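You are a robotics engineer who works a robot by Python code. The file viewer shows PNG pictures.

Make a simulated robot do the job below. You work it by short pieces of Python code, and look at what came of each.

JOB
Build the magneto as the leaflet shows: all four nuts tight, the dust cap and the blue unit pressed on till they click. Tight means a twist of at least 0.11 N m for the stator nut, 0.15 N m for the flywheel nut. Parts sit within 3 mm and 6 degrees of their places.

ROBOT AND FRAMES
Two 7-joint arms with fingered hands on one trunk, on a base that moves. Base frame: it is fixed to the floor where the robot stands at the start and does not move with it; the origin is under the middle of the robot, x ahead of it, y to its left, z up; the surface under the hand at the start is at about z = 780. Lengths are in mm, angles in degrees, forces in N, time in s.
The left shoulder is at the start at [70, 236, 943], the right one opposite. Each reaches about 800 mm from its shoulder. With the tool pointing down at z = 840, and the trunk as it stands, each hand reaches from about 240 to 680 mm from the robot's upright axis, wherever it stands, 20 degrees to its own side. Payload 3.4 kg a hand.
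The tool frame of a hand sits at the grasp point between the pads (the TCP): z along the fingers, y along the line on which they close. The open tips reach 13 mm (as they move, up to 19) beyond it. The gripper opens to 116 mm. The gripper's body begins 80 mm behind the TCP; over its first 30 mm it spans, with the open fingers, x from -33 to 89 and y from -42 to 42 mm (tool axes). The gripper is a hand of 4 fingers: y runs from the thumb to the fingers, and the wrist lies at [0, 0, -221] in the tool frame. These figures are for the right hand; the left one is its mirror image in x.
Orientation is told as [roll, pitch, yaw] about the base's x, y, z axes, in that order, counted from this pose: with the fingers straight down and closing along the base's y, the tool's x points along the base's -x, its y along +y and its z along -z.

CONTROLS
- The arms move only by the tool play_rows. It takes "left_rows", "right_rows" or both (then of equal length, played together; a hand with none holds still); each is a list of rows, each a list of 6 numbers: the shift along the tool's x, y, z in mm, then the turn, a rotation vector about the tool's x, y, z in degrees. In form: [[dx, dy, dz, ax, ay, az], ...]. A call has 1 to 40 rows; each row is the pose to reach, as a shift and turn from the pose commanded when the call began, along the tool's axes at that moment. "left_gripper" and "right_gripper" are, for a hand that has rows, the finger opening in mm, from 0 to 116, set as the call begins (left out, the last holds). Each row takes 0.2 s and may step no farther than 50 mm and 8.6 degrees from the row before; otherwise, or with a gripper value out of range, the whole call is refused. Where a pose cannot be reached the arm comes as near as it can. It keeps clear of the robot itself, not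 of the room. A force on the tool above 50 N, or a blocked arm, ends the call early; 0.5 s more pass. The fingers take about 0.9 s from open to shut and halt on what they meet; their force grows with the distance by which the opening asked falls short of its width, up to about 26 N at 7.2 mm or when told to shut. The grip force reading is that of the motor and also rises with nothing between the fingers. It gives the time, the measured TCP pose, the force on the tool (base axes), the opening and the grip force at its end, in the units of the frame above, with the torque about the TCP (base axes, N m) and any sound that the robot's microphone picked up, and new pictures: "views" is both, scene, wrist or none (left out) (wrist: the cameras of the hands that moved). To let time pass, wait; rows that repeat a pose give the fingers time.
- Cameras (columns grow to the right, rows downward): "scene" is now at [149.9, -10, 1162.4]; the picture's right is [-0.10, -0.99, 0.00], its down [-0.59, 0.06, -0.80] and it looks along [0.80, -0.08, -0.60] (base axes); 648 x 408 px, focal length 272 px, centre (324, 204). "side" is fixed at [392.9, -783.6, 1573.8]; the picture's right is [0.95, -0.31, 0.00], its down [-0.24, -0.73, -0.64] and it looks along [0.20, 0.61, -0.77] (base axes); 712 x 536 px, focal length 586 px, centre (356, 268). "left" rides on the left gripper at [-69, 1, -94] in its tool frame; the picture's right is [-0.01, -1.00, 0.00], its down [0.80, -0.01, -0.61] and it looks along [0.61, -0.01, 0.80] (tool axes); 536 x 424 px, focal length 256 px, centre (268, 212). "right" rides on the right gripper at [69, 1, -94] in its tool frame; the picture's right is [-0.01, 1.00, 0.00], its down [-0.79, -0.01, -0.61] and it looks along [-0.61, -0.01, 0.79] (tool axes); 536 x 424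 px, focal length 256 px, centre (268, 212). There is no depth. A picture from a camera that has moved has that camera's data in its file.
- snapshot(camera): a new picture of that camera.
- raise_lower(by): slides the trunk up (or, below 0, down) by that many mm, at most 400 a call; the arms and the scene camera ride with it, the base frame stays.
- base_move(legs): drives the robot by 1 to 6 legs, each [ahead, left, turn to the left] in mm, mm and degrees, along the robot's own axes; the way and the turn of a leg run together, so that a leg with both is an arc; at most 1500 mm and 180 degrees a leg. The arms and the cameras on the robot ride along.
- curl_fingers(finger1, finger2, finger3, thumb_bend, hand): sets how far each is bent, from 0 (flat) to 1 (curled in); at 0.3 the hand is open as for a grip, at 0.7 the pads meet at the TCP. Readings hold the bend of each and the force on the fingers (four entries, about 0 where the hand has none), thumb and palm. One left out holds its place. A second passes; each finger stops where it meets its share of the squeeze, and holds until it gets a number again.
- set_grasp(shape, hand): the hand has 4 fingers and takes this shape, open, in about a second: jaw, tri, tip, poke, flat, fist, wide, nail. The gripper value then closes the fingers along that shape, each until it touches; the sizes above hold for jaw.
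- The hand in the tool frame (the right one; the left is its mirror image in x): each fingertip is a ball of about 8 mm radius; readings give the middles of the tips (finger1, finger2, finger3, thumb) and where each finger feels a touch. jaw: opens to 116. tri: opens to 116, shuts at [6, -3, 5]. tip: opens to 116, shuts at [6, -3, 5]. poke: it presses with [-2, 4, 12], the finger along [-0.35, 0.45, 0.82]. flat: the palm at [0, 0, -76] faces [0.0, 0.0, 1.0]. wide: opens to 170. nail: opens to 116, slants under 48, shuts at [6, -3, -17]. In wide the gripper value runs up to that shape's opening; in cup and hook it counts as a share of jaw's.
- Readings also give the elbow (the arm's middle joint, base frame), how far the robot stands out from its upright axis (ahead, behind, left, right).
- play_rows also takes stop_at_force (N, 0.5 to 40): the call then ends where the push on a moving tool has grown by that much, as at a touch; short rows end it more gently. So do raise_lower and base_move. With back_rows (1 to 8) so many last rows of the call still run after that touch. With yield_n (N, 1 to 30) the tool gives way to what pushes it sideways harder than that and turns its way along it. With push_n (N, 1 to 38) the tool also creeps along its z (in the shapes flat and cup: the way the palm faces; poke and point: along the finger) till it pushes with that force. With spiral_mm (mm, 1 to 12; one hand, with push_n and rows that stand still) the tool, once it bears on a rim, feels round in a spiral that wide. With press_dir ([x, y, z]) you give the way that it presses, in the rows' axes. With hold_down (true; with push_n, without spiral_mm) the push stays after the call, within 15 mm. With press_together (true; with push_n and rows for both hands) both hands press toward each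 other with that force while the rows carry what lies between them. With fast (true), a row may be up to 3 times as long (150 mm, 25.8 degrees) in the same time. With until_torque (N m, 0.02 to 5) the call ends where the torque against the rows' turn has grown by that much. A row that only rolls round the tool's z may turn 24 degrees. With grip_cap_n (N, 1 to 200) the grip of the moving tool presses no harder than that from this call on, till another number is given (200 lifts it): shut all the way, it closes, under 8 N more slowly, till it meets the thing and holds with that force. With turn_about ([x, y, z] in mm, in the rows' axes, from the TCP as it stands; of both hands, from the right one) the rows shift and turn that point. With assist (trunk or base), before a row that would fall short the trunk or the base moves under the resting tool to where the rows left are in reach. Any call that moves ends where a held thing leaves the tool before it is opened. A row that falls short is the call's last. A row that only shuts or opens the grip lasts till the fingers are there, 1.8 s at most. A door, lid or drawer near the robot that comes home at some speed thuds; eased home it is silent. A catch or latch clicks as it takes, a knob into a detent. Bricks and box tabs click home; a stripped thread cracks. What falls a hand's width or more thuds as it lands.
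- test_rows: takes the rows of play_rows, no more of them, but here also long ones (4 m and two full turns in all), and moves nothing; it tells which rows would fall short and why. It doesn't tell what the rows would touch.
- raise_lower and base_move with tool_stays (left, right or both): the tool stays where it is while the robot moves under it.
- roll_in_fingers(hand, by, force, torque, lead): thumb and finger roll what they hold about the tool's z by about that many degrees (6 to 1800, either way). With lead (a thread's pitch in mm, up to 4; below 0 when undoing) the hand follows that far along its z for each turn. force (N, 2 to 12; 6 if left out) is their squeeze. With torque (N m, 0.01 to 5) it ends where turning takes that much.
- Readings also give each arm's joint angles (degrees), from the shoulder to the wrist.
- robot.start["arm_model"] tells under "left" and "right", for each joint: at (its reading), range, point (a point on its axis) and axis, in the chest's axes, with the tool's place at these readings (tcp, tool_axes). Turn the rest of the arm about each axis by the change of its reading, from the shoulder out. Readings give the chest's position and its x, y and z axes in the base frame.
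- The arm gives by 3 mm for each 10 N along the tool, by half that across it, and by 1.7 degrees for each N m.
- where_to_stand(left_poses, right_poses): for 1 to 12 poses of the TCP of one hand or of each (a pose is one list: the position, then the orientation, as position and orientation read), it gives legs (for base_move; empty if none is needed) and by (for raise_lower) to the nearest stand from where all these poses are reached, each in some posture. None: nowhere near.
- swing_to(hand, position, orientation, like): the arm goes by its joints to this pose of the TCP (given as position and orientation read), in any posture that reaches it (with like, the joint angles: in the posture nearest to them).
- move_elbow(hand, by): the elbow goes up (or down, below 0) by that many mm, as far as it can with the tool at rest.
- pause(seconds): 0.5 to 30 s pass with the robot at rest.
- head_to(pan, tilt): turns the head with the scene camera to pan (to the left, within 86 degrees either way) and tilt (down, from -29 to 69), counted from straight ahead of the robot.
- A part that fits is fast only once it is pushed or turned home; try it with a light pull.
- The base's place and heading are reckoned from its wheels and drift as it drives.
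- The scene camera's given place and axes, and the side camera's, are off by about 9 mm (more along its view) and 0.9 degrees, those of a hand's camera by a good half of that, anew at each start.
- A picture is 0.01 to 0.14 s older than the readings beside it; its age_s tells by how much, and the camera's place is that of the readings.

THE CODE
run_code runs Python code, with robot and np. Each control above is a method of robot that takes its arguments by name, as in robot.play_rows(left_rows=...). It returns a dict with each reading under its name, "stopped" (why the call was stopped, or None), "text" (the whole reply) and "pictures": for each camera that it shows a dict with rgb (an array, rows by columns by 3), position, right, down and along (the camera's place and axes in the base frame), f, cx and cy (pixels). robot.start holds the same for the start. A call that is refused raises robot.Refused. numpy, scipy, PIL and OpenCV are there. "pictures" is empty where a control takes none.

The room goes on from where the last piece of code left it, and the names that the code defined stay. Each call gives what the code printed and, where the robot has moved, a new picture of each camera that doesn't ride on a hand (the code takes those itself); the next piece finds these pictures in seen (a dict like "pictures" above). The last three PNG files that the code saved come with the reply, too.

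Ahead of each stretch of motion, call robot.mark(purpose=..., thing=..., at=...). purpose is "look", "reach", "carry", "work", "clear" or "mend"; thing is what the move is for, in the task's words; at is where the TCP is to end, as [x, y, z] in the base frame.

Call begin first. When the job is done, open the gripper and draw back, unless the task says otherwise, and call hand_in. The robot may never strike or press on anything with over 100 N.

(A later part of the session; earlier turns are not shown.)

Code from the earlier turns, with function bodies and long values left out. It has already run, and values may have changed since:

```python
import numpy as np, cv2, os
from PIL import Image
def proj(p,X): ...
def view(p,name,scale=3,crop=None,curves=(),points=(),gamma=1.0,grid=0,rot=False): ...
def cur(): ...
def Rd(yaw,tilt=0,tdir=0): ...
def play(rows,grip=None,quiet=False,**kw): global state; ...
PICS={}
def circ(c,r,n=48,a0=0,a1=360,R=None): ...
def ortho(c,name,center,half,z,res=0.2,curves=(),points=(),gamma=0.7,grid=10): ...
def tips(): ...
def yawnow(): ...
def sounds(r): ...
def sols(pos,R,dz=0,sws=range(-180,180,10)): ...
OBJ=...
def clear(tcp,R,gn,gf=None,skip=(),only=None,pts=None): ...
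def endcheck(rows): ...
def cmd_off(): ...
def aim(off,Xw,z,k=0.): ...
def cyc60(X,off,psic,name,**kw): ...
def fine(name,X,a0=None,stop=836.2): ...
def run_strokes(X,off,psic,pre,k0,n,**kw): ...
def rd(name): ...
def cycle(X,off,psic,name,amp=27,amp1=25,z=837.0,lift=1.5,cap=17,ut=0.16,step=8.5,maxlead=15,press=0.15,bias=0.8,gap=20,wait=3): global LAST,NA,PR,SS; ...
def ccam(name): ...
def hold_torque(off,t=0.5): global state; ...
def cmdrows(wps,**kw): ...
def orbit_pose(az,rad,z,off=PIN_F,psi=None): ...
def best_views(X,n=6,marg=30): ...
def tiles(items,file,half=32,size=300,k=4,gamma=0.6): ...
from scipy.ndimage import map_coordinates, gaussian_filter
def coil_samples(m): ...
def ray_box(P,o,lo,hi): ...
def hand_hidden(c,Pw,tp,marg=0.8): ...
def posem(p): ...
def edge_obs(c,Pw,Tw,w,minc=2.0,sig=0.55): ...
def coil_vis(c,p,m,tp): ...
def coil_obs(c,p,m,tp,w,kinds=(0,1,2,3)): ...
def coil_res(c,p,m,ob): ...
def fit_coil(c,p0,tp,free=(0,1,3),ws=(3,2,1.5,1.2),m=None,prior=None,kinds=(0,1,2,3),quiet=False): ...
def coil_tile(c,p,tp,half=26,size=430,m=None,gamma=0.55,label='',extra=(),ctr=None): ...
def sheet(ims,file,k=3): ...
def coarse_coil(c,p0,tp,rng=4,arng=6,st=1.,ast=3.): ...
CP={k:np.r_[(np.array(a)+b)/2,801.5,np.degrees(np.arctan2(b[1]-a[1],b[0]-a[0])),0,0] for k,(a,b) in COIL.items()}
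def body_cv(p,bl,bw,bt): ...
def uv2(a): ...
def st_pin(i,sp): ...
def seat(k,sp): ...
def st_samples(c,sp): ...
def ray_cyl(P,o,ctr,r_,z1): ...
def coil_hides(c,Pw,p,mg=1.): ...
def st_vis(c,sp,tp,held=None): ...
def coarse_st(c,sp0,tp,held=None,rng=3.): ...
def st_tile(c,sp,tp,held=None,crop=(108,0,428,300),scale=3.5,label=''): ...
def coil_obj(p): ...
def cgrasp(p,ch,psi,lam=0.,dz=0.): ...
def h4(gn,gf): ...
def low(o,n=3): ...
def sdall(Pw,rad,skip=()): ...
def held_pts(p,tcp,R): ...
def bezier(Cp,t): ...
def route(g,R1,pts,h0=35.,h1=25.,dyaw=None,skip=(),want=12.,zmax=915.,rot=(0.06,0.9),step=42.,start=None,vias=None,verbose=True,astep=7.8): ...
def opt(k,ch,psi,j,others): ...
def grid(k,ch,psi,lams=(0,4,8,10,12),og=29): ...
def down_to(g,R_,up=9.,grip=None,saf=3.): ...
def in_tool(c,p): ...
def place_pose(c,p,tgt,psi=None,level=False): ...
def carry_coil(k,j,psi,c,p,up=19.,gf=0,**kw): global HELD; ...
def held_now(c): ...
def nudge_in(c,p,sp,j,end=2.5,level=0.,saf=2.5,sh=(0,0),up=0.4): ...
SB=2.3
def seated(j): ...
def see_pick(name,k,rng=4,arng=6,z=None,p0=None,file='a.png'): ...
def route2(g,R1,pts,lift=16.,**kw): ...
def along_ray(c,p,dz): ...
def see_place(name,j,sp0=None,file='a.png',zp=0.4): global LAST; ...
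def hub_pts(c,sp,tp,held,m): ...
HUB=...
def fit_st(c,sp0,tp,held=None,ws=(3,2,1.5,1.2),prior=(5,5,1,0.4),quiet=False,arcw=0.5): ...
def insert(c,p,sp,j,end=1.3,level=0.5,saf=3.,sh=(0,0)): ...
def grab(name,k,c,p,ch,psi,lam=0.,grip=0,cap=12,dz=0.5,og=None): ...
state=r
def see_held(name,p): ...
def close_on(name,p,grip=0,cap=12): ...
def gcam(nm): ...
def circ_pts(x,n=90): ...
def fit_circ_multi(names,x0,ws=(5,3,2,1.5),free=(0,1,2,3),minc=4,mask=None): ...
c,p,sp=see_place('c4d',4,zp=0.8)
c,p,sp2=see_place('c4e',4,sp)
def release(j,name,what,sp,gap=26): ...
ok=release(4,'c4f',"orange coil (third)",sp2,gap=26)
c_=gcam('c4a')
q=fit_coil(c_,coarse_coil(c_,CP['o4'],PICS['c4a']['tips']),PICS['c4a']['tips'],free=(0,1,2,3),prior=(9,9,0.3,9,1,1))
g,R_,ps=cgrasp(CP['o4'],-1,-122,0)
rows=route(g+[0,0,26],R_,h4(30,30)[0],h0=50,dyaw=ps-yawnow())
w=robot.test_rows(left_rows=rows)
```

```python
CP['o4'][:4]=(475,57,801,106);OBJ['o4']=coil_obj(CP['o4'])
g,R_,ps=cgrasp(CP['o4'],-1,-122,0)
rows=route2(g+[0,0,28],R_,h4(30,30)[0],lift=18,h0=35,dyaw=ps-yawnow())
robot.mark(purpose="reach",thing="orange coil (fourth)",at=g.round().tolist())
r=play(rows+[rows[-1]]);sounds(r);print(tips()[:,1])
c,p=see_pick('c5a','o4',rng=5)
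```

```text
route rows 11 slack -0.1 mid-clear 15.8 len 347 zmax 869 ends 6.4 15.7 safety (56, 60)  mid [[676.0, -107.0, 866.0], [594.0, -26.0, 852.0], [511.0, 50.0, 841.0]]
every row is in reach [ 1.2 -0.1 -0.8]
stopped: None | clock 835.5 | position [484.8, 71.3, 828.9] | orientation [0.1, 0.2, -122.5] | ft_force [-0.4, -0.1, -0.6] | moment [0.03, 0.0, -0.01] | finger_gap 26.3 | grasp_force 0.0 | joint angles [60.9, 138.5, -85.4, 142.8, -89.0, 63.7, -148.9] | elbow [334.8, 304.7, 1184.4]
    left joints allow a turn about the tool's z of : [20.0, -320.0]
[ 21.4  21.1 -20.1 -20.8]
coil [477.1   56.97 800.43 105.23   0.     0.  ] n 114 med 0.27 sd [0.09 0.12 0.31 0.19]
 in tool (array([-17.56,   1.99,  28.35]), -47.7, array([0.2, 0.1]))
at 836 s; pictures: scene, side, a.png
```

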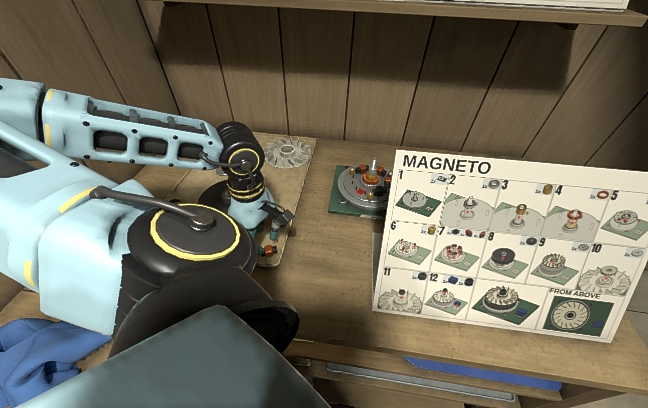

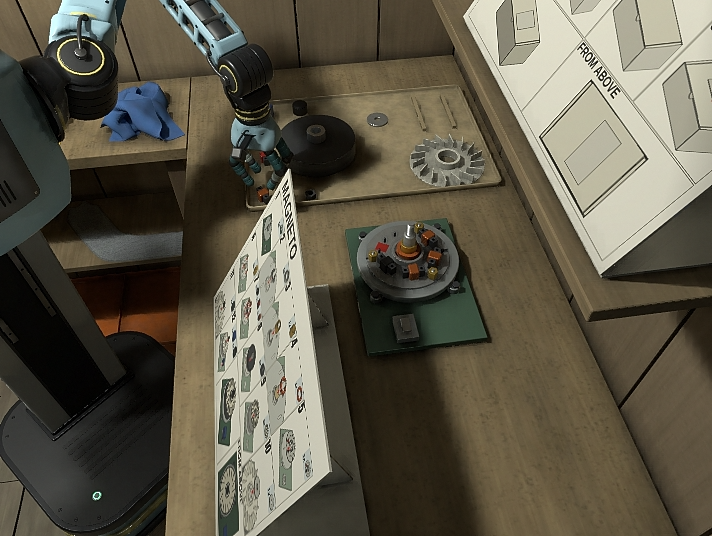

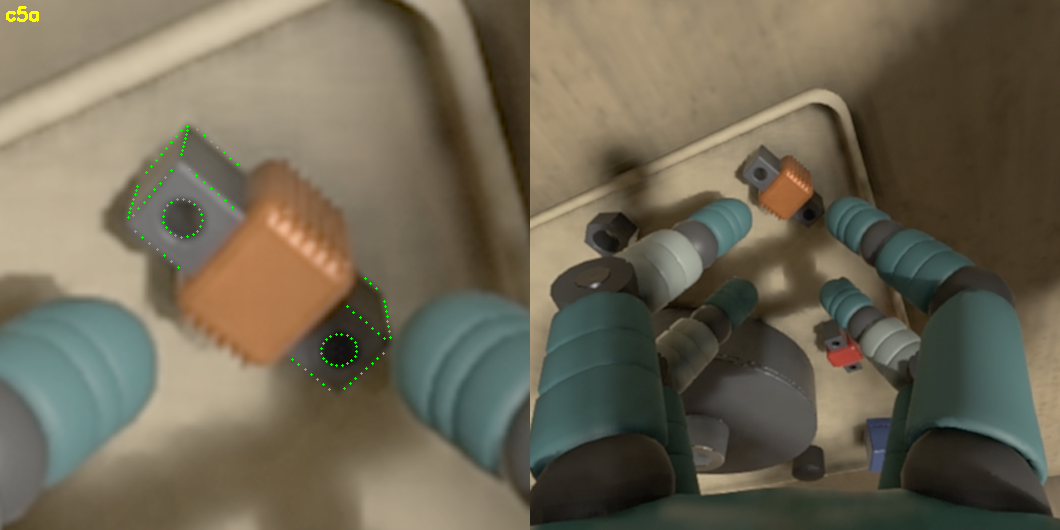

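```python
g,R_,ps=cgrasp(along_ray(c,p,0.7),-1,-122,0)
ortho(c,'a.png',(470,75),45,793,res=0.12,gamma=0.6,curves=[np.array([[440,40,793],[490,325,793]])]+[circ((g+R_@np.array([x_,y_,4.7]))*[1,1,0]+[0,0,793],8,30) for x_ in (-19,19) for y_ in (-22,22)]);
print(low(clear(g,R_,0,pts=h4(28,28),skip=('o4',))))
```

```text
[(3.0, 'rim', 3), (3.5, 'floor', 0), (36.3, 'fnut', 1)]
at 836 s; pictures: a.png
```

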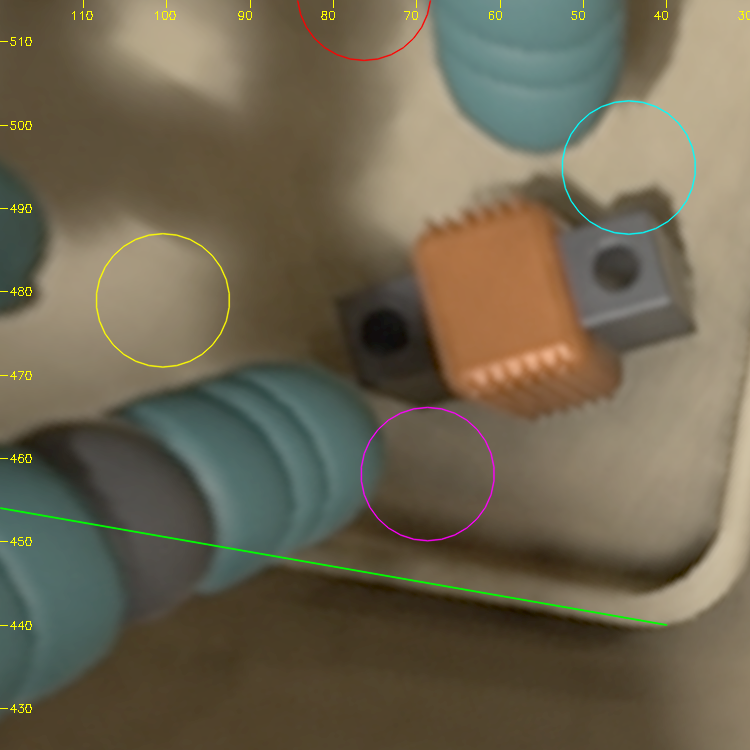

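```python
c,p,ok=grab('c5','o4',c,p,-1,-122,lam=0,grip=0,dz=1.2)
if ok:
    rows,g=carry_coil('o4',5,-58,c,p,up=17,gf=0,h0=60,h1=45,want=14);print(endcheck(rows))
```

```text
t 837.2 [486.2, 72.8, 801.7] [1.2, 0.5, -0.7] [0.0, 0.1, 0.0, 0.0, 0.1, 0.1] None
coil [476.33  55.92 802.09 105.77   0.     0.  ] n 111 med 0.21 sd [0.09 0.1  0.22 0.16]
 in tool (array([-19.12,   0.43,   0.8 ]), -49.2, array([-0.2, -0. ]))
 pinch error [-0.4  0.1 -0.1]
[9.8, 0.0, 0.0, 0.0, 9.6, 0.1] [[-18.1, 13.2, 4.2], None, None, [-19.1, -13.0, 4.2]] [0.0, 0.3, 0.2]
coil [477.22  56.64 802.23 106.23  -0.86  -0.69] n 88 med 0.18 sd [0.09 0.1  0.23 0.2  0.33 0.38]
 in tool (array([-19.02,   0.19,   0.82]), -49.7, array([-1.3, -0. ]))
route rows 11 slack 0.3 mid-clear 19.8 len 293 zmax 862 ends 2.1 4.9 safety (72, 71) every row is in reach mid [[530.0, 27.0, 837.0], [590.0, -37.0, 849.0], [649.0, -101.0, 862.0]]
[2.  0.4 0.9]
at 840 s; pictures: scene, side, a.png
```

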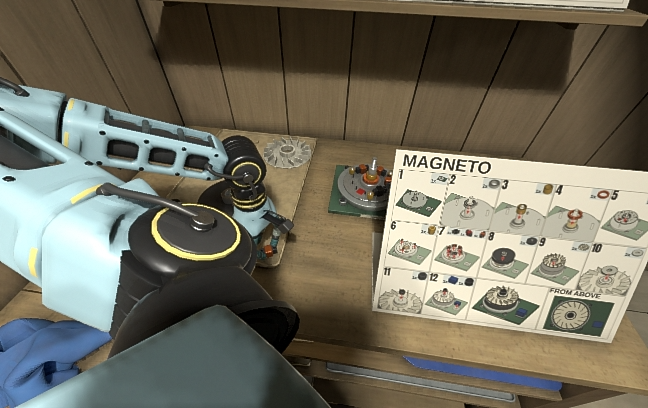

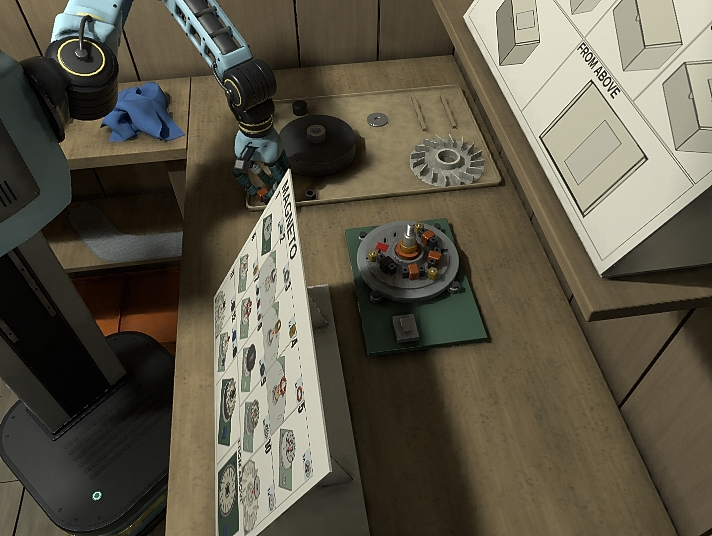

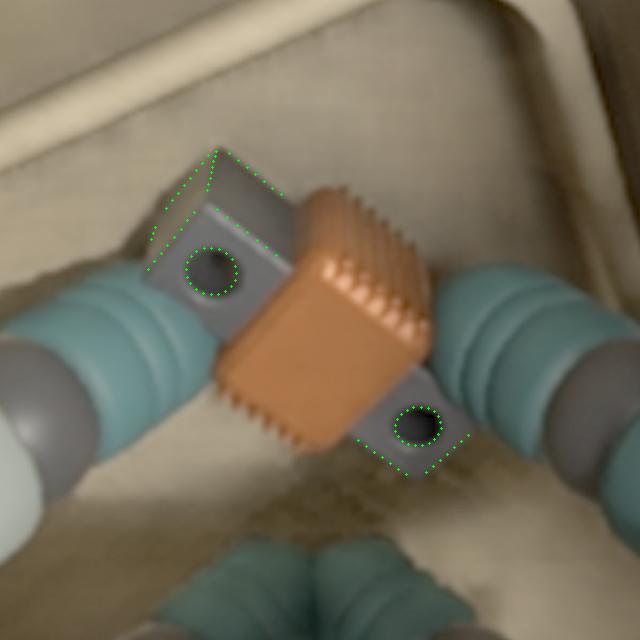

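```python
robot.mark(purpose="carry",thing="orange coil (fourth) to its pin pair",at=g.round().tolist())
r=play(rows+[rows[-1]]);sounds(r);print(state['left_finger forces'])
c,p,sp=see_place('c5d',5,zp=0.5)
def check_seated(c,sp,js):
    for j in js:
        q=seat(j,sp);q[2]+=SB;q2=fit_coil(c,q,tips(),free=(0,1,2,3),ws=(4,3,2,1.5),quiet=True);q3=fit_coil(c,q2,tips(),free=(0,1,2,3,4,5),ws=(1.5,1.5),quiet=True);print('P%d vs seat'%j,(q2-q).round(2)[:4],(q3-q).round(2))
check_seated(c,sp,[4])
```

```text
stopped: None | clock 842.2 | position [672.9, -127.3, 849.2] | orientation [0.0, 0.0, -59.4] | ft_force [0.2, 0.0, -0.1] | moment [0.02, -0.01, 0.01] | finger_gap 15.9 | grasp_force 12.0 | joint angles [62.0, 78.7, -60.2, 85.3, -95.5, 91.7, -85.8] | elbow [509.0, 133.6, 1063.3]
    left_touch : [[-17.5, 13.3, 4.1], None, None, [-18.5, -12.2, 3.7]]
    left joints allow a turn about the tool's z of : [80.0, -250.0]
[11.1, 0.1, 0.0, 0.0, 10.6, 0.0]
coil [ 683.07 -143.14  847.96  171.22   -0.42    0.77] n 84 med 0.16 sd [0.06 0.13 0.28 0.23 0.41 0.39]
 in tool (array([-18.27,  -0.07,   1.89]), -50.7, array([ 0.2, -0.8]))
Traceback (most recent call last):
  File "code230", line 3, in <module>
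    c,p,sp=see_place('c5d',5,zp=0.5)
           ~~~~~~~~~^^^^^^^^^^^^^^^^
  File "code210", line 5, in see_place
    sp=coarse_st(c,STP if sp0 is None else sp0,tp,p,rng=3 if sp0 is None else 1);sp=fit_st(c,sp,tp,p)
  File "code189", line 53, in coarse_st
    uv=proj(c,pts+[dx,dy,0])-0.5;g=map_coordinates(c['gray'],[uv[...,1],uv[...,0]],order=1,mode='nearest');s=np.minimum(np.minimum(g[:,1],g[:,2])-g[:,0],50).mean()
              ~~~^~~~~~~~~~
ValueError: operands could not be broadcast together with shapes (0,) (3,)
at 842 s; pictures: scene, side
```

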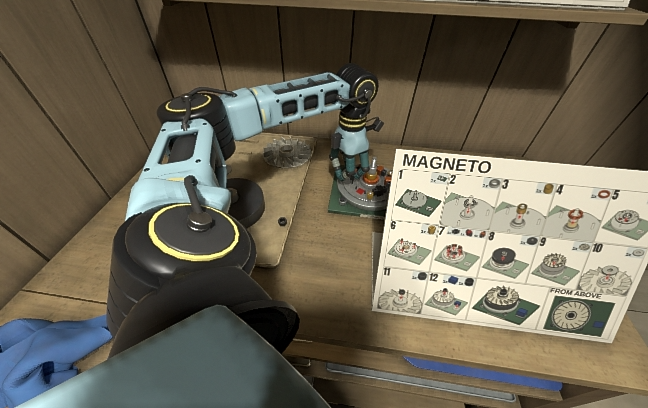

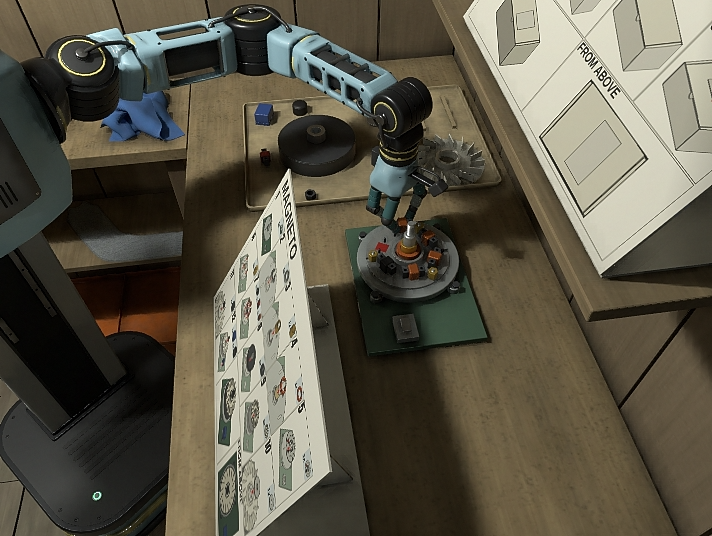

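```python
def coarse_st(c,sp0,tp,held=None,rng=3.):
    if 'gm' not in c:
        g_=gaussian_filter(255*(c['rgb']/255.)**0.6,(0.8,0.8,0));c['gm']=(np.gradient(g_,axis=1),np.gradient(g_,axis=0))
    gx,gy=c['gm'];P,Tn,K,v=st_vis(c,sp0,tp,held);P2,T2,v2,K2,_=hub_pts(c,sp0,tp,held,HUB);P=np.vstack([P[v],P2[v2]]);Tn=np.vstack([Tn[v],T2[v2]]);uv=proj(c,P);i=(uv[:,0]>10)&(uv[:,0]<526)&(uv[:,1]>10)&(uv[:,1]<414);P=P[i];Tn=Tn[i]
    t=proj(c,P+0.1*Tn)-proj(c,P);t/=np.linalg.norm(t,axis=1)[:,None];best=(-1,)
    for dx in np.arange(-rng,rng+.1,.33):
        for dy in np.arange(-rng,rng+.1,.33):
            uv=np.clip(np.floor(proj(c,P+[dx,dy,0])).astype(int),0,[535,423]);s=np.minimum(np.linalg.norm(-t[:,1:2]*gx[uv[:,1],uv[:,0]]+t[:,0:1]*gy[uv[:,1],uv[:,0]],axis=1),20).mean()
            if s>best[0]: best=(s,np.array(sp0)+[dx,dy,0,0])
    return best[1]
def check_seated(c,sp,js):
    for j in js:
        q=seat(j,sp);q[2]+=SB;q2=fit_coil(c,q,tips(),free=(0,1,2,3),ws=(4,3,2,1.5),quiet=True);q3=fit_coil(c,q2,tips(),free=(0,1,2,3,4,5),ws=(1.5,1.5),quiet=True);print('P%d vs seat'%j,(q2-q).round(2)[:4],(q3-q).round(2))
c,p,sp=see_place('c5d',5,zp=0.5);check_seated(c,sp,[4])
Image.fromarray(view(c,None,scale=8,crop=(190,100,310,215),gamma=0.6,curves=[circ(st_pin(10,sp),1.77,20),circ(st_pin(10,sp)+[0,0,9.2],1.77,20)])).save('b.png')
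```

```text
coil [ 683.07 -143.13  847.95  171.21   -0.45    0.79] n 84 med 0.17 sd [0.07 0.13 0.28 0.23 0.39 0.39]
 in tool (array([-18.26,  -0.07,   1.9 ]), -50.7, array([ 0.1, -0.9]))
stator [ 675.69 -191.    817.32   -0.05] med 0.13 sd [0.08 0.04 0.13 0.09] {1: 11, 10: 7, 12: 17, 13: 33, 14: 37}
 error: bottom [-0.37  2.07 14.93] top [-0.6   1.99 14.93] yaw 1.08
P4 vs seat [-0.11  1.14  0.18 -0.67] [-0.25  1.    1.58 -1.18 -0.72  4.66]
at 842 s; pictures: scene, side, a.png, b.png
```

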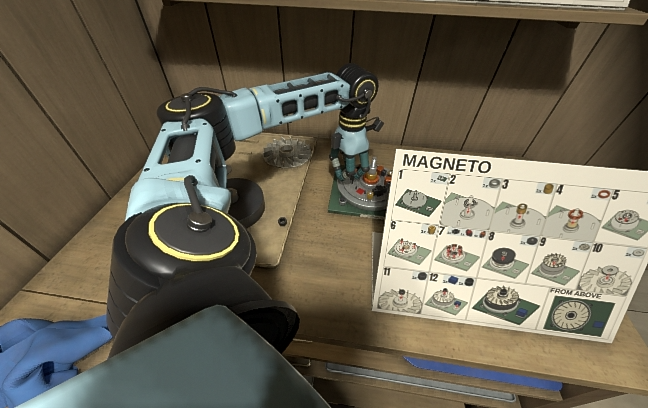

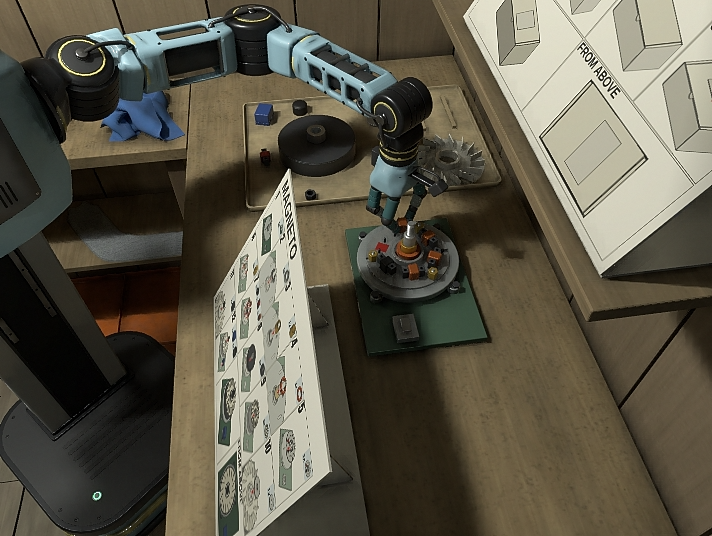

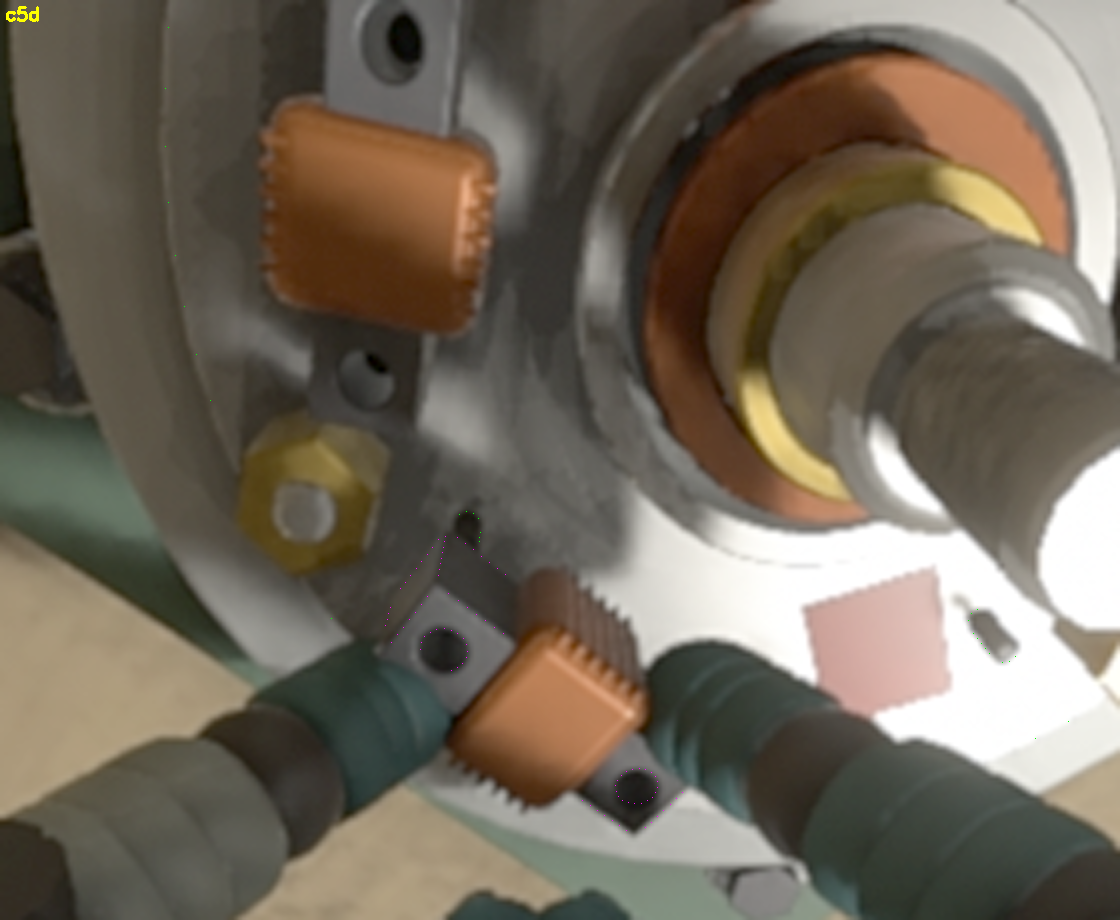

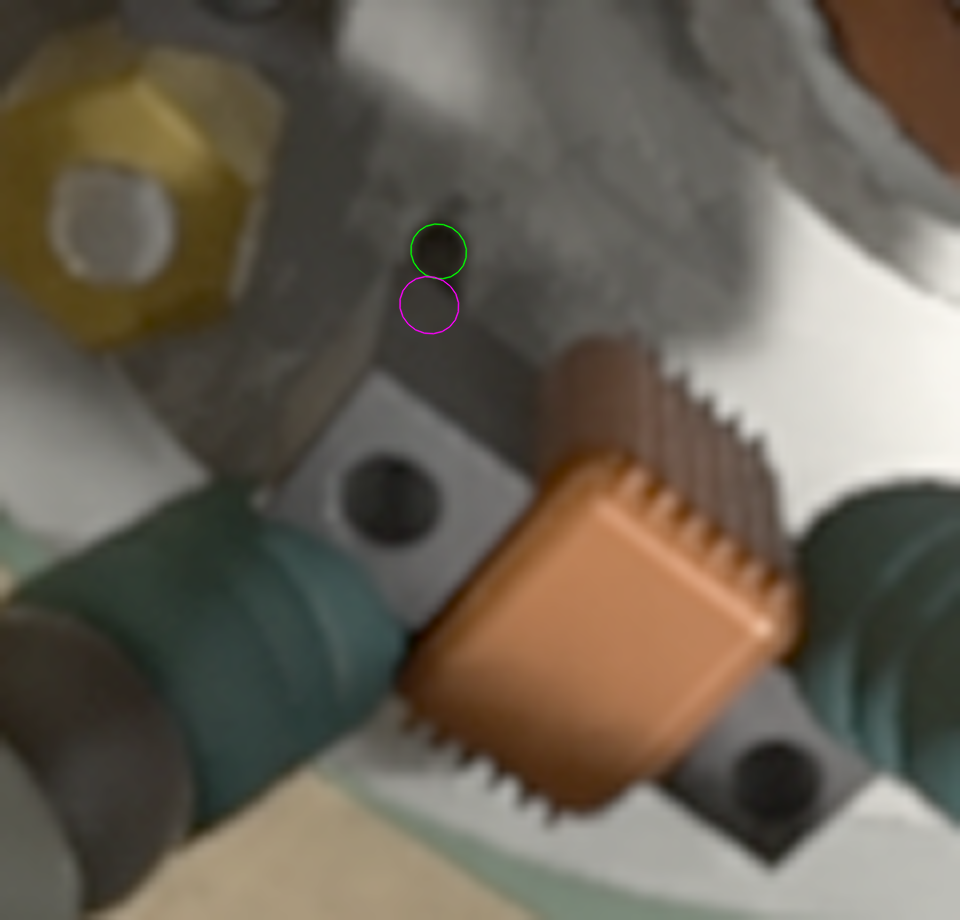

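```python
p=along_ray(c,p,0.5)
r,g=insert(c,p,sp,5,level=0.5)
c,p,sp2=see_place('c5e',5,sp);check_seated(c,sp2,[4])
```

```text
t 844.1 above seat -0.4 [0.0, -0.2, 1.7] [-0.02, -0.03, 0.01] [12.4, 0.0, 0.0, 0.0, 11.7, 0.0] None
coil [ 683.27 -145.1   835.01  169.7    -0.39    1.32] n 89 med 0.20 sd [0.06 0.12 0.26 0.24 0.36 0.4 ]
 in tool (array([-18.53,  -0.24,   0.93]), -50.2, array([ 0.3, -1.9]))
stator [ 674.87 -190.92  816.68    0.01] med 0.16 sd [0.08 0.05 0.14 0.1 ] {1: 6, 12: 24, 13: 36, 14: 37}
 error: bottom [ 0.85 -0.04  2.64] top [ 0.47 -0.08  2.63] yaw -0.49
P4 vs seat [ 0.15  0.42  0.52 -0.86] [ 0.13  0.4   0.55 -0.84 -0.2  -0.08]
at 844 s; pictures: scene, side, a.png
```

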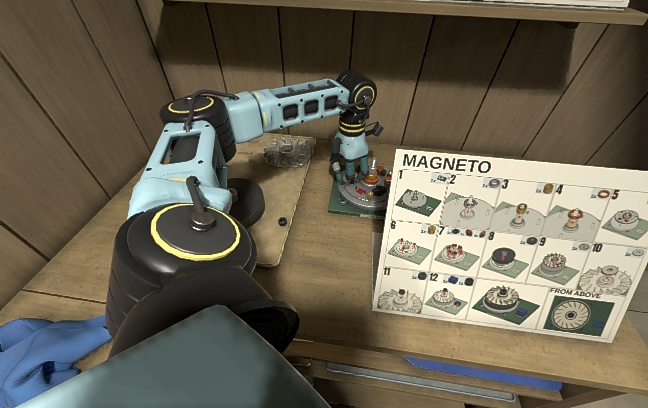

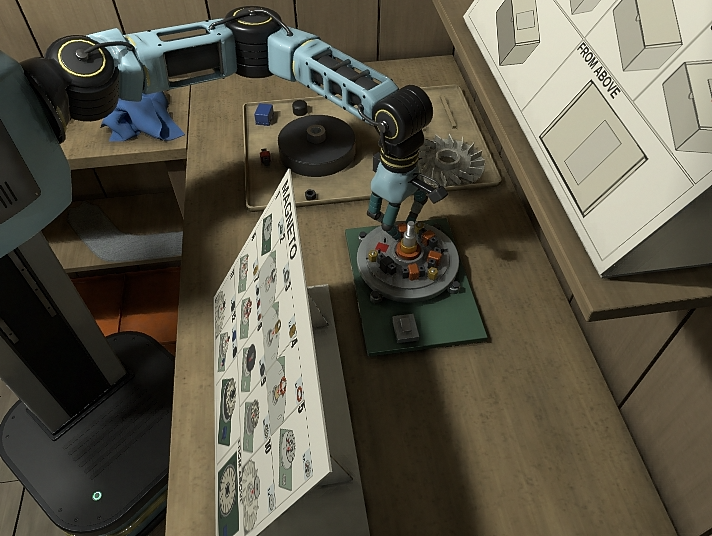

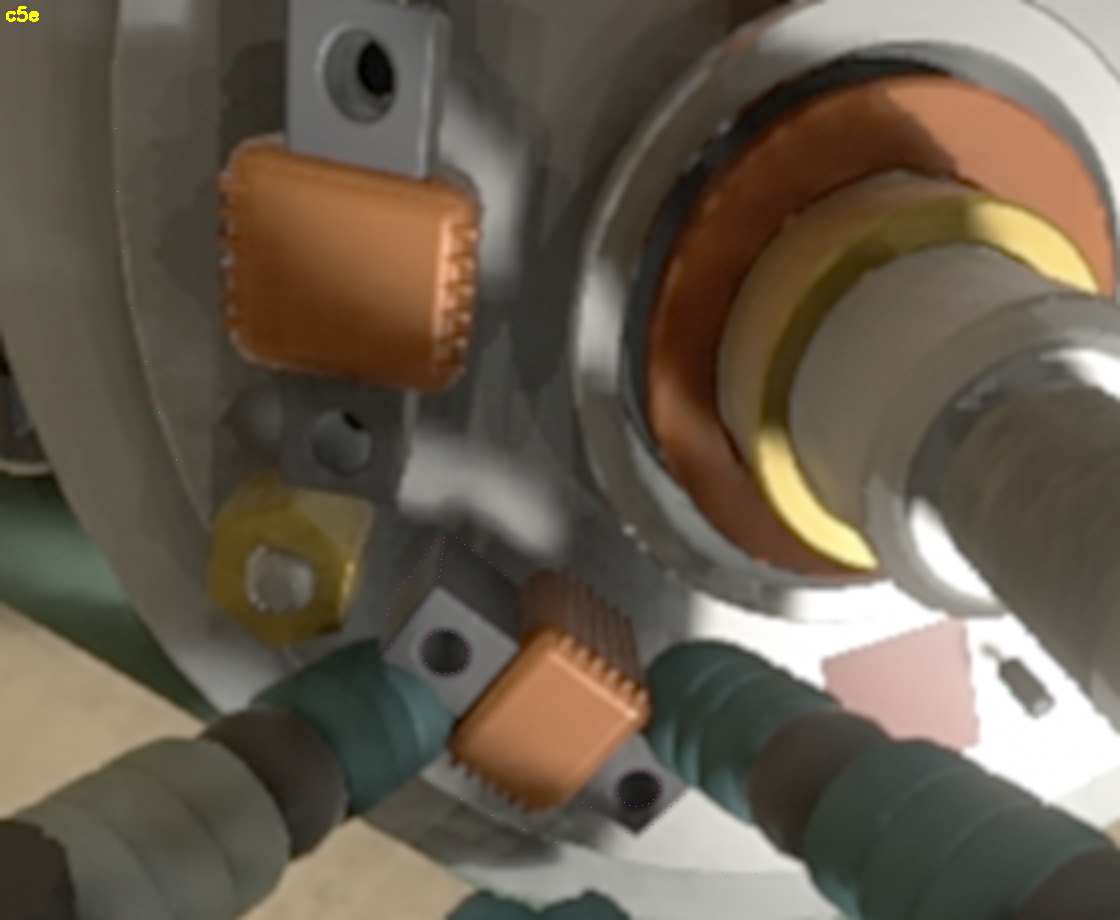

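```python
ok=release(5,'c5f',"orange coil (fourth)",sp2,gap=27);print(ok)
for nm in ('c5a','c5b','U2','V1'):
    c_=gcam(nm);tp=PICS[nm]['tips'];q=fit_coil(c_,coarse_coil(c_,CP['red'],tp),tp,free=(0,1,3))
for ch,psi in ((1,-45),(-1,38)):
    for lam in (-6,-3,0,3,6):
        g,R_,ps=cgrasp(CP['red'],ch,psi,lam)
        print(ch,'%.0f'%ps,lam,[low(clear(g,R_,0,pts=h4(*gg),skip=('red','floor')),2) for gg in ((27,27),(27,0),(20,0))])
for sw,q_,e in sols(g,R_,sws=range(40,180,15)): print(sw,np.round(q_),e.round())
```

```text
[0.0, 0.0, 0.0, 0.0, 0.1, 0.1] [0.4, -0.1, 0.4] [ 21.1  20.9 -19.3 -20.7]
coil [ 683.57 -145.86  836.63  168.75   -0.28    1.34] n 107 med 0.14 sd [0.06 0.12 0.26 0.2  0.37 0.38]
 in tool (array([-19.24,  -0.07,  -0.17]), -49.3, array([ 0.5, -1.9]))
stator [ 675.24 -191.53  818.1     0.  ] med 0.15 sd [0.07 0.05 0.15 0.11] {1: 6, 12: 24, 13: 33, 14: 37}
 error: bottom [ 0.77 -0.23  2.83] top [ 0.4  -0.23  2.82] yaw -1.44
True
coil [504.49 166.34 801.    86.48   0.     0.  ] n 84 med 0.26 sd [0.08 0.11 0.27]
coil [504.55 166.62 801.    86.29   0.     0.  ] n 99 med 0.31 sd [0.07 0.15 0.23]
coil [504.59 165.6  801.    85.44   0.     0.  ] n 81 med 0.19 sd [0.05 0.08 0.19]
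Traceback (most recent call last):
  File "code233", line 3, in <module>
    c_=gcam(nm);tp=PICS[nm]['tips'];q=fit_coil(c_,coarse_coil(c_,CP['red'],tp),tp,free=(0,1,3))
                                                  ~~~~~~~~~~~^^^^^^^^^^^^^^^^^
  File "code186", line 79, in coarse_coil
    return best[1]
           ~~~~^^^
IndexError: tuple index out of range
at 845 s; pictures: scene, side, b.png
```

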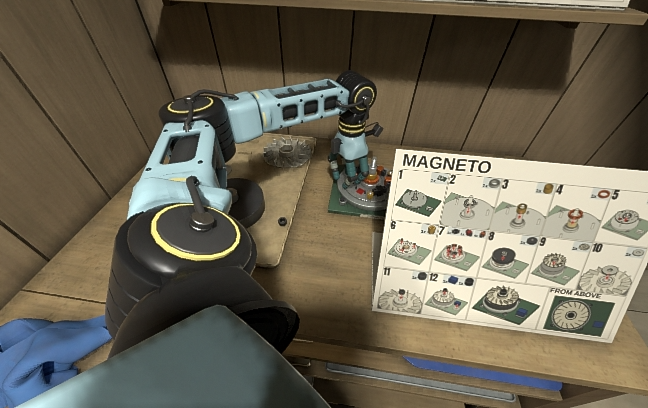

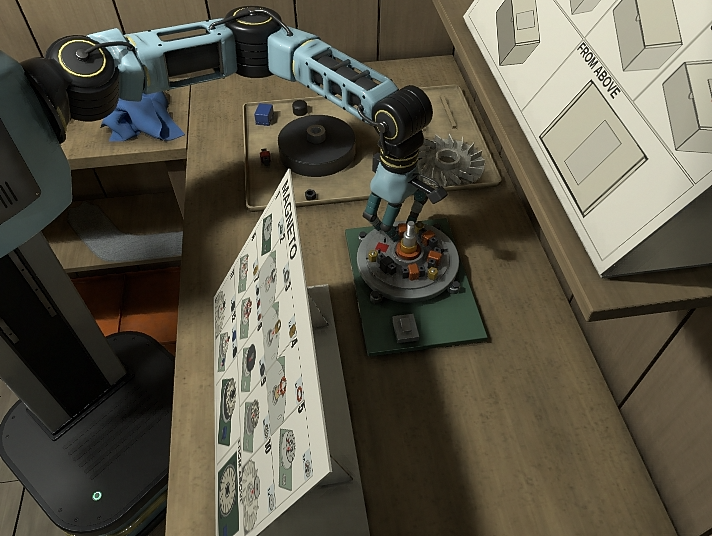

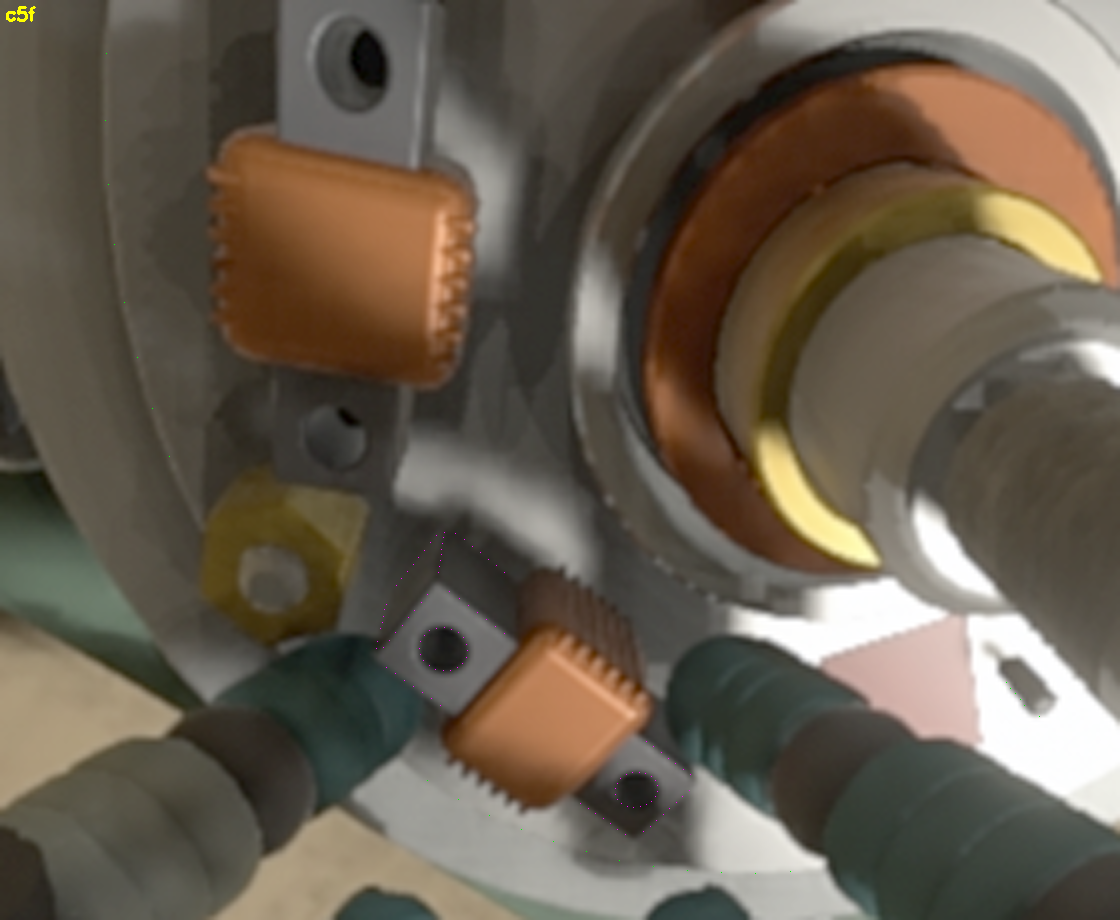

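```python
CP['red'][:4]=(504.5,165.5,801.2,86.);OBJ['red']=coil_obj(CP['red'])
for ch,psi in ((1,-45),(-1,38)):
    for lam in (-3,0,3,6):
        g,R_,ps=cgrasp(CP['red'],ch,psi,lam)
        print(ch,'%.0f'%ps,lam,[low(clear(g,R_,0,pts=h4(*gg),skip=('red','floor')),2) for gg in ((27,27),(27,0),(20,0))])
    for sw,q_,e in sols(g,R_,sws=range(40,180,15)): print(sw,np.round(q_),e.round())
for nm,X in (('fly',(612,161,830)),('fnut',(565,34,800)),('cap',(612,312,800)),('blue',(535,310,805))):
    print(nm,[(sw,np.round(q_[:4]).tolist()) for sw,q_,e in sols(X,Rd(0),sws=range(80,140,20))])
```

```text
1 -46 -3 [[(-6.7, 'rim', 2), (-0.1, 'fly', 0)], [(-3.0, 'rim', 2), (-0.1, 'fly', 0)], [(-3.0, 'rim', 2), (0.9, 'fly', 0)]]
1 -46 0 [[(-4.7, 'rim', 2), (-1.2, 'fly', 0)], [(-1.8, 'rim', 2), (-1.2, 'fly', 0)], [(-1.8, 'rim', 2), (-0.2, 'fly', 0)]]
1 -46 3 [[(-2.7, 'rim', 2), (-2.3, 'fly', 0)], [(-2.3, 'fly', 0), (-0.2, 'rim', 2)], [(-1.3, 'fly', 0), (-0.2, 'rim', 2)]]
1 -46 6 [[(-3.4, 'fly', 0), (-1.8, 'rim', 2)], [(-3.4, 'fly', 0), (0.1, 'rim', 2)], [(-2.4, 'fly', 0), (0.1, 'rim', 2)]]
70 [ -65.   23.   72.  132. -113.  106. -100.] [248. 315. 982.]
115 [ 68. 147. -99. 132. -90.  68. -93.] [ 292.  322. 1168.]
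130 [ 51. 145. -94. 132. -83.  55. -93.] [ 317.  294. 1222.]
145 [ 33. 145. -89. 132. -73.  42. -97.] [ 344.  253. 1265.]
160 [  16.  146.  -83.  132.  -58.   30. -107.] [ 371.  201. 1294.]
-1 38 -3 [[(-6.7, 'rim', 1), (1.9, 'fly', 3)], [(0.6, 'rim', 1), (1.9, 'fly', 3)], [(0.6, 'rim', 1), (2.7, 'fly', 3)]]
-1 38 0 [[(-4.7, 'rim', 1), (0.7, 'fly', 3)], [(0.7, 'fly', 3), (1.7, 'rim', 1)], [(1.6, 'fly', 3), (1.7, 'rim', 1)]]
-1 38 3 [[(-2.7, 'rim', 1), (-0.4, 'fly', 3)], [(-0.4, 'fly', 3), (2.8, 'rim', 1)], [(0.4, 'fly', 3), (2.8, 'rim', 1)]]
-1 38 6 [[(-1.6, 'fly', 3), (-1.6, 'rim', 1)], [(-1.6, 'fly', 3), (4.2, 'rim', 1)], [(-0.7, 'fly', 3), (4.2, 'rim', 1)]]
55 [ -51.   18.   73.  132. -115.  114.  -22.] [243. 282. 926.]
70 [ -65.   22.   73.  132. -106.  102.  -17.] [245. 315. 982.]
130 [ 51. 146. -95. 132. -74.  50. -17.] [ 314.  295. 1221.]
145 [ 34. 145. -90. 132. -61.  38. -24.] [ 341.  255. 1264.]
160 [ 17. 146. -85. 132. -41.  28. -39.] [ 369.  203. 1293.]
fly [(80, [107.0, 134.0, -102.0, 110.0]), (100, [82.0, 132.0, -94.0, 110.0]), (120, [56.0, 132.0, -85.0, 110.0])]
fnut [(80, [-65.0, 56.0, 61.0, 123.0]), (80, [115.0, 124.0, -119.0, 123.0]), (100, [81.0, 118.0, -98.0, 123.0]), (120, [44.0, 120.0, -72.0, 123.0])]
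cap [(80, [107.0, 143.0, -100.0, 91.0]), (100, [88.0, 140.0, -102.0, 91.0]), (120, [69.0, 137.0, -103.0, 91.0])]
blue []
at 845 s; pictures: none, as the robot has not moved
```

```python
g,R_,ps=cgrasp(CP['red'],-1,38,0)
rows=route2(g+[0,0,27],R_,h4(28,28)[0],lift=18,h0=30,h1=40,dyaw=ps-yawnow())
robot.mark(purpose="reach",thing="red coil",at=g.round().tolist())
r=play(rows+[rows[-1]]);sounds(r);print(tips()[:,1])
c,p=see_pick('c6a','red')
```

```text
route rows 16 slack -0.1 mid-clear 12.0 len 350 zmax 863 ends 6.4 9.1 safety (69, 79)  mid [[618.0, -43.0, 857.0], [566.0, 30.0, 847.0], [515.0, 105.0, 846.0]]
every row is in reach [ 0.6 -0.4  0.4]
stopped: None | clock 850.9 | position [490.9, 154.2, 829.2] | orientation [0.0, -0.1, 37.6] | ft_force [1.0, 0.4, 0.1] | moment [0.0, 0.0, -0.02] | finger_gap 26.1 | grasp_force 0.0 | joint angles [-57.8, 19.6, 76.8, 137.7, -112.3, 110.9, -17.2] | elbow [241.5, 299.5, 953.5]
    left joints allow a turn about the tool's z of : [150.0, -190.0]
[ 21.1  20.9 -21.9 -20.7]
coil [503.96 166.5  800.95  85.77   0.     0.  ] n 112 med 0.27 sd [0.13 0.11 0.36 0.2 ]
 in tool (array([-18.6 ,   1.42,  28.16]), -48.1, array([-0.1,  0. ]))
at 851 s; pictures: scene, side, a.png
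```

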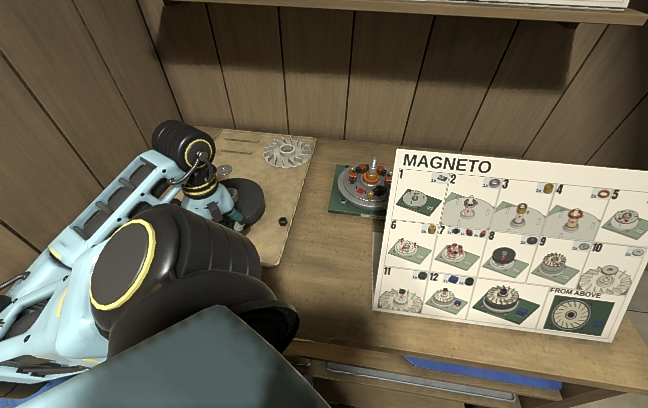

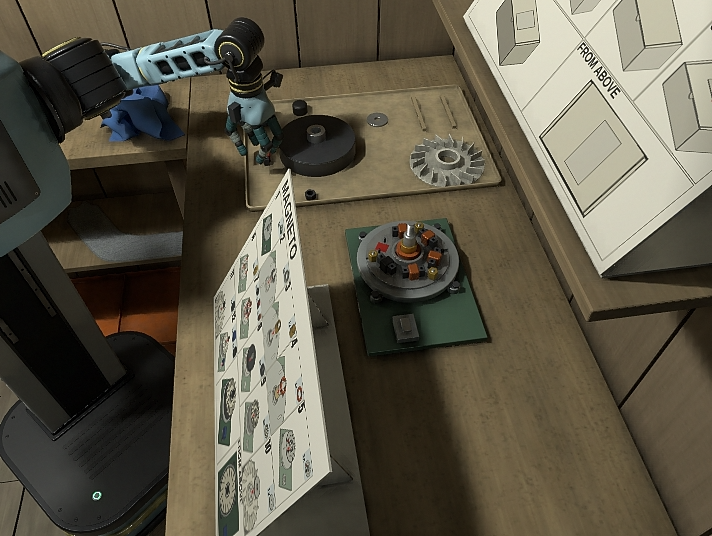

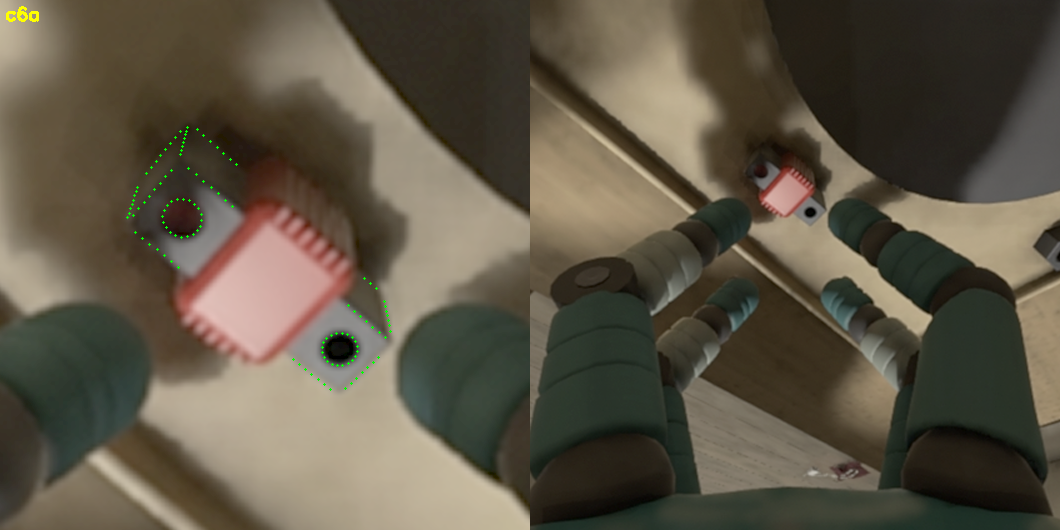

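```python
r=robot.curl_fingers(finger1=0.608,thumb_bend=0.608,finger2=0.695,finger3=0.695,hand='left');state=r;print(tips()[:,1])
c,p,ok=grab('c6','red',c,p,-1,38,lam=0,grip=0,dz=1.0)
if ok:
    rows,g=carry_coil('red',0,2,c,p,up=17,gf=0,h0=70,h1=45,want=14);print(endcheck(rows))
```

```text
[ 22.6  12.3 -11.6 -22.1]
t 853.7 [489.7, 155.1, 801.9] [1.4, -0.2, 1.6] [0.0, 1.5, 0.1, 0.0, 0.1, 0.1] None
coil [503.79 167.09 801.08  85.63   0.     0.  ] n 100 med 0.21 sd [0.11 0.09 0.23 0.17]
 in tool (array([-18.47,   0.69,   1.79]), -48.4, array([-0.1,  0.1]))
 pinch error [0.2 0.4 0.9]
[11.6, 0.0, 0.0, 0.1, 11.2, 0.0] [[-18.1, 13.0, 4.1], None, None, [-18.3, -13.1, 4.6]] [-0.7, 0.0, 0.2]
coil [503.92 166.98 801.33  86.94   4.74   1.32] n 84 med 0.13 sd [0.11 0.08 0.24 0.24 0.81 0.41]
 in tool (array([-18.16,   0.46,   1.45]), -49.7, array([-4.5, -2. ]))
route rows 11 slack -0.5 mid-clear 13.4 len 366 zmax 863 ends 1.0 5.9 safety (93, 55) every row is in reach mid [[509.0, 85.0, 836.0], [555.0, -25.0, 842.0], [609.0, -128.0, 863.0]]
[-1.4 -0.1  1. ]
at 855 s; pictures: scene, side, a.png
```

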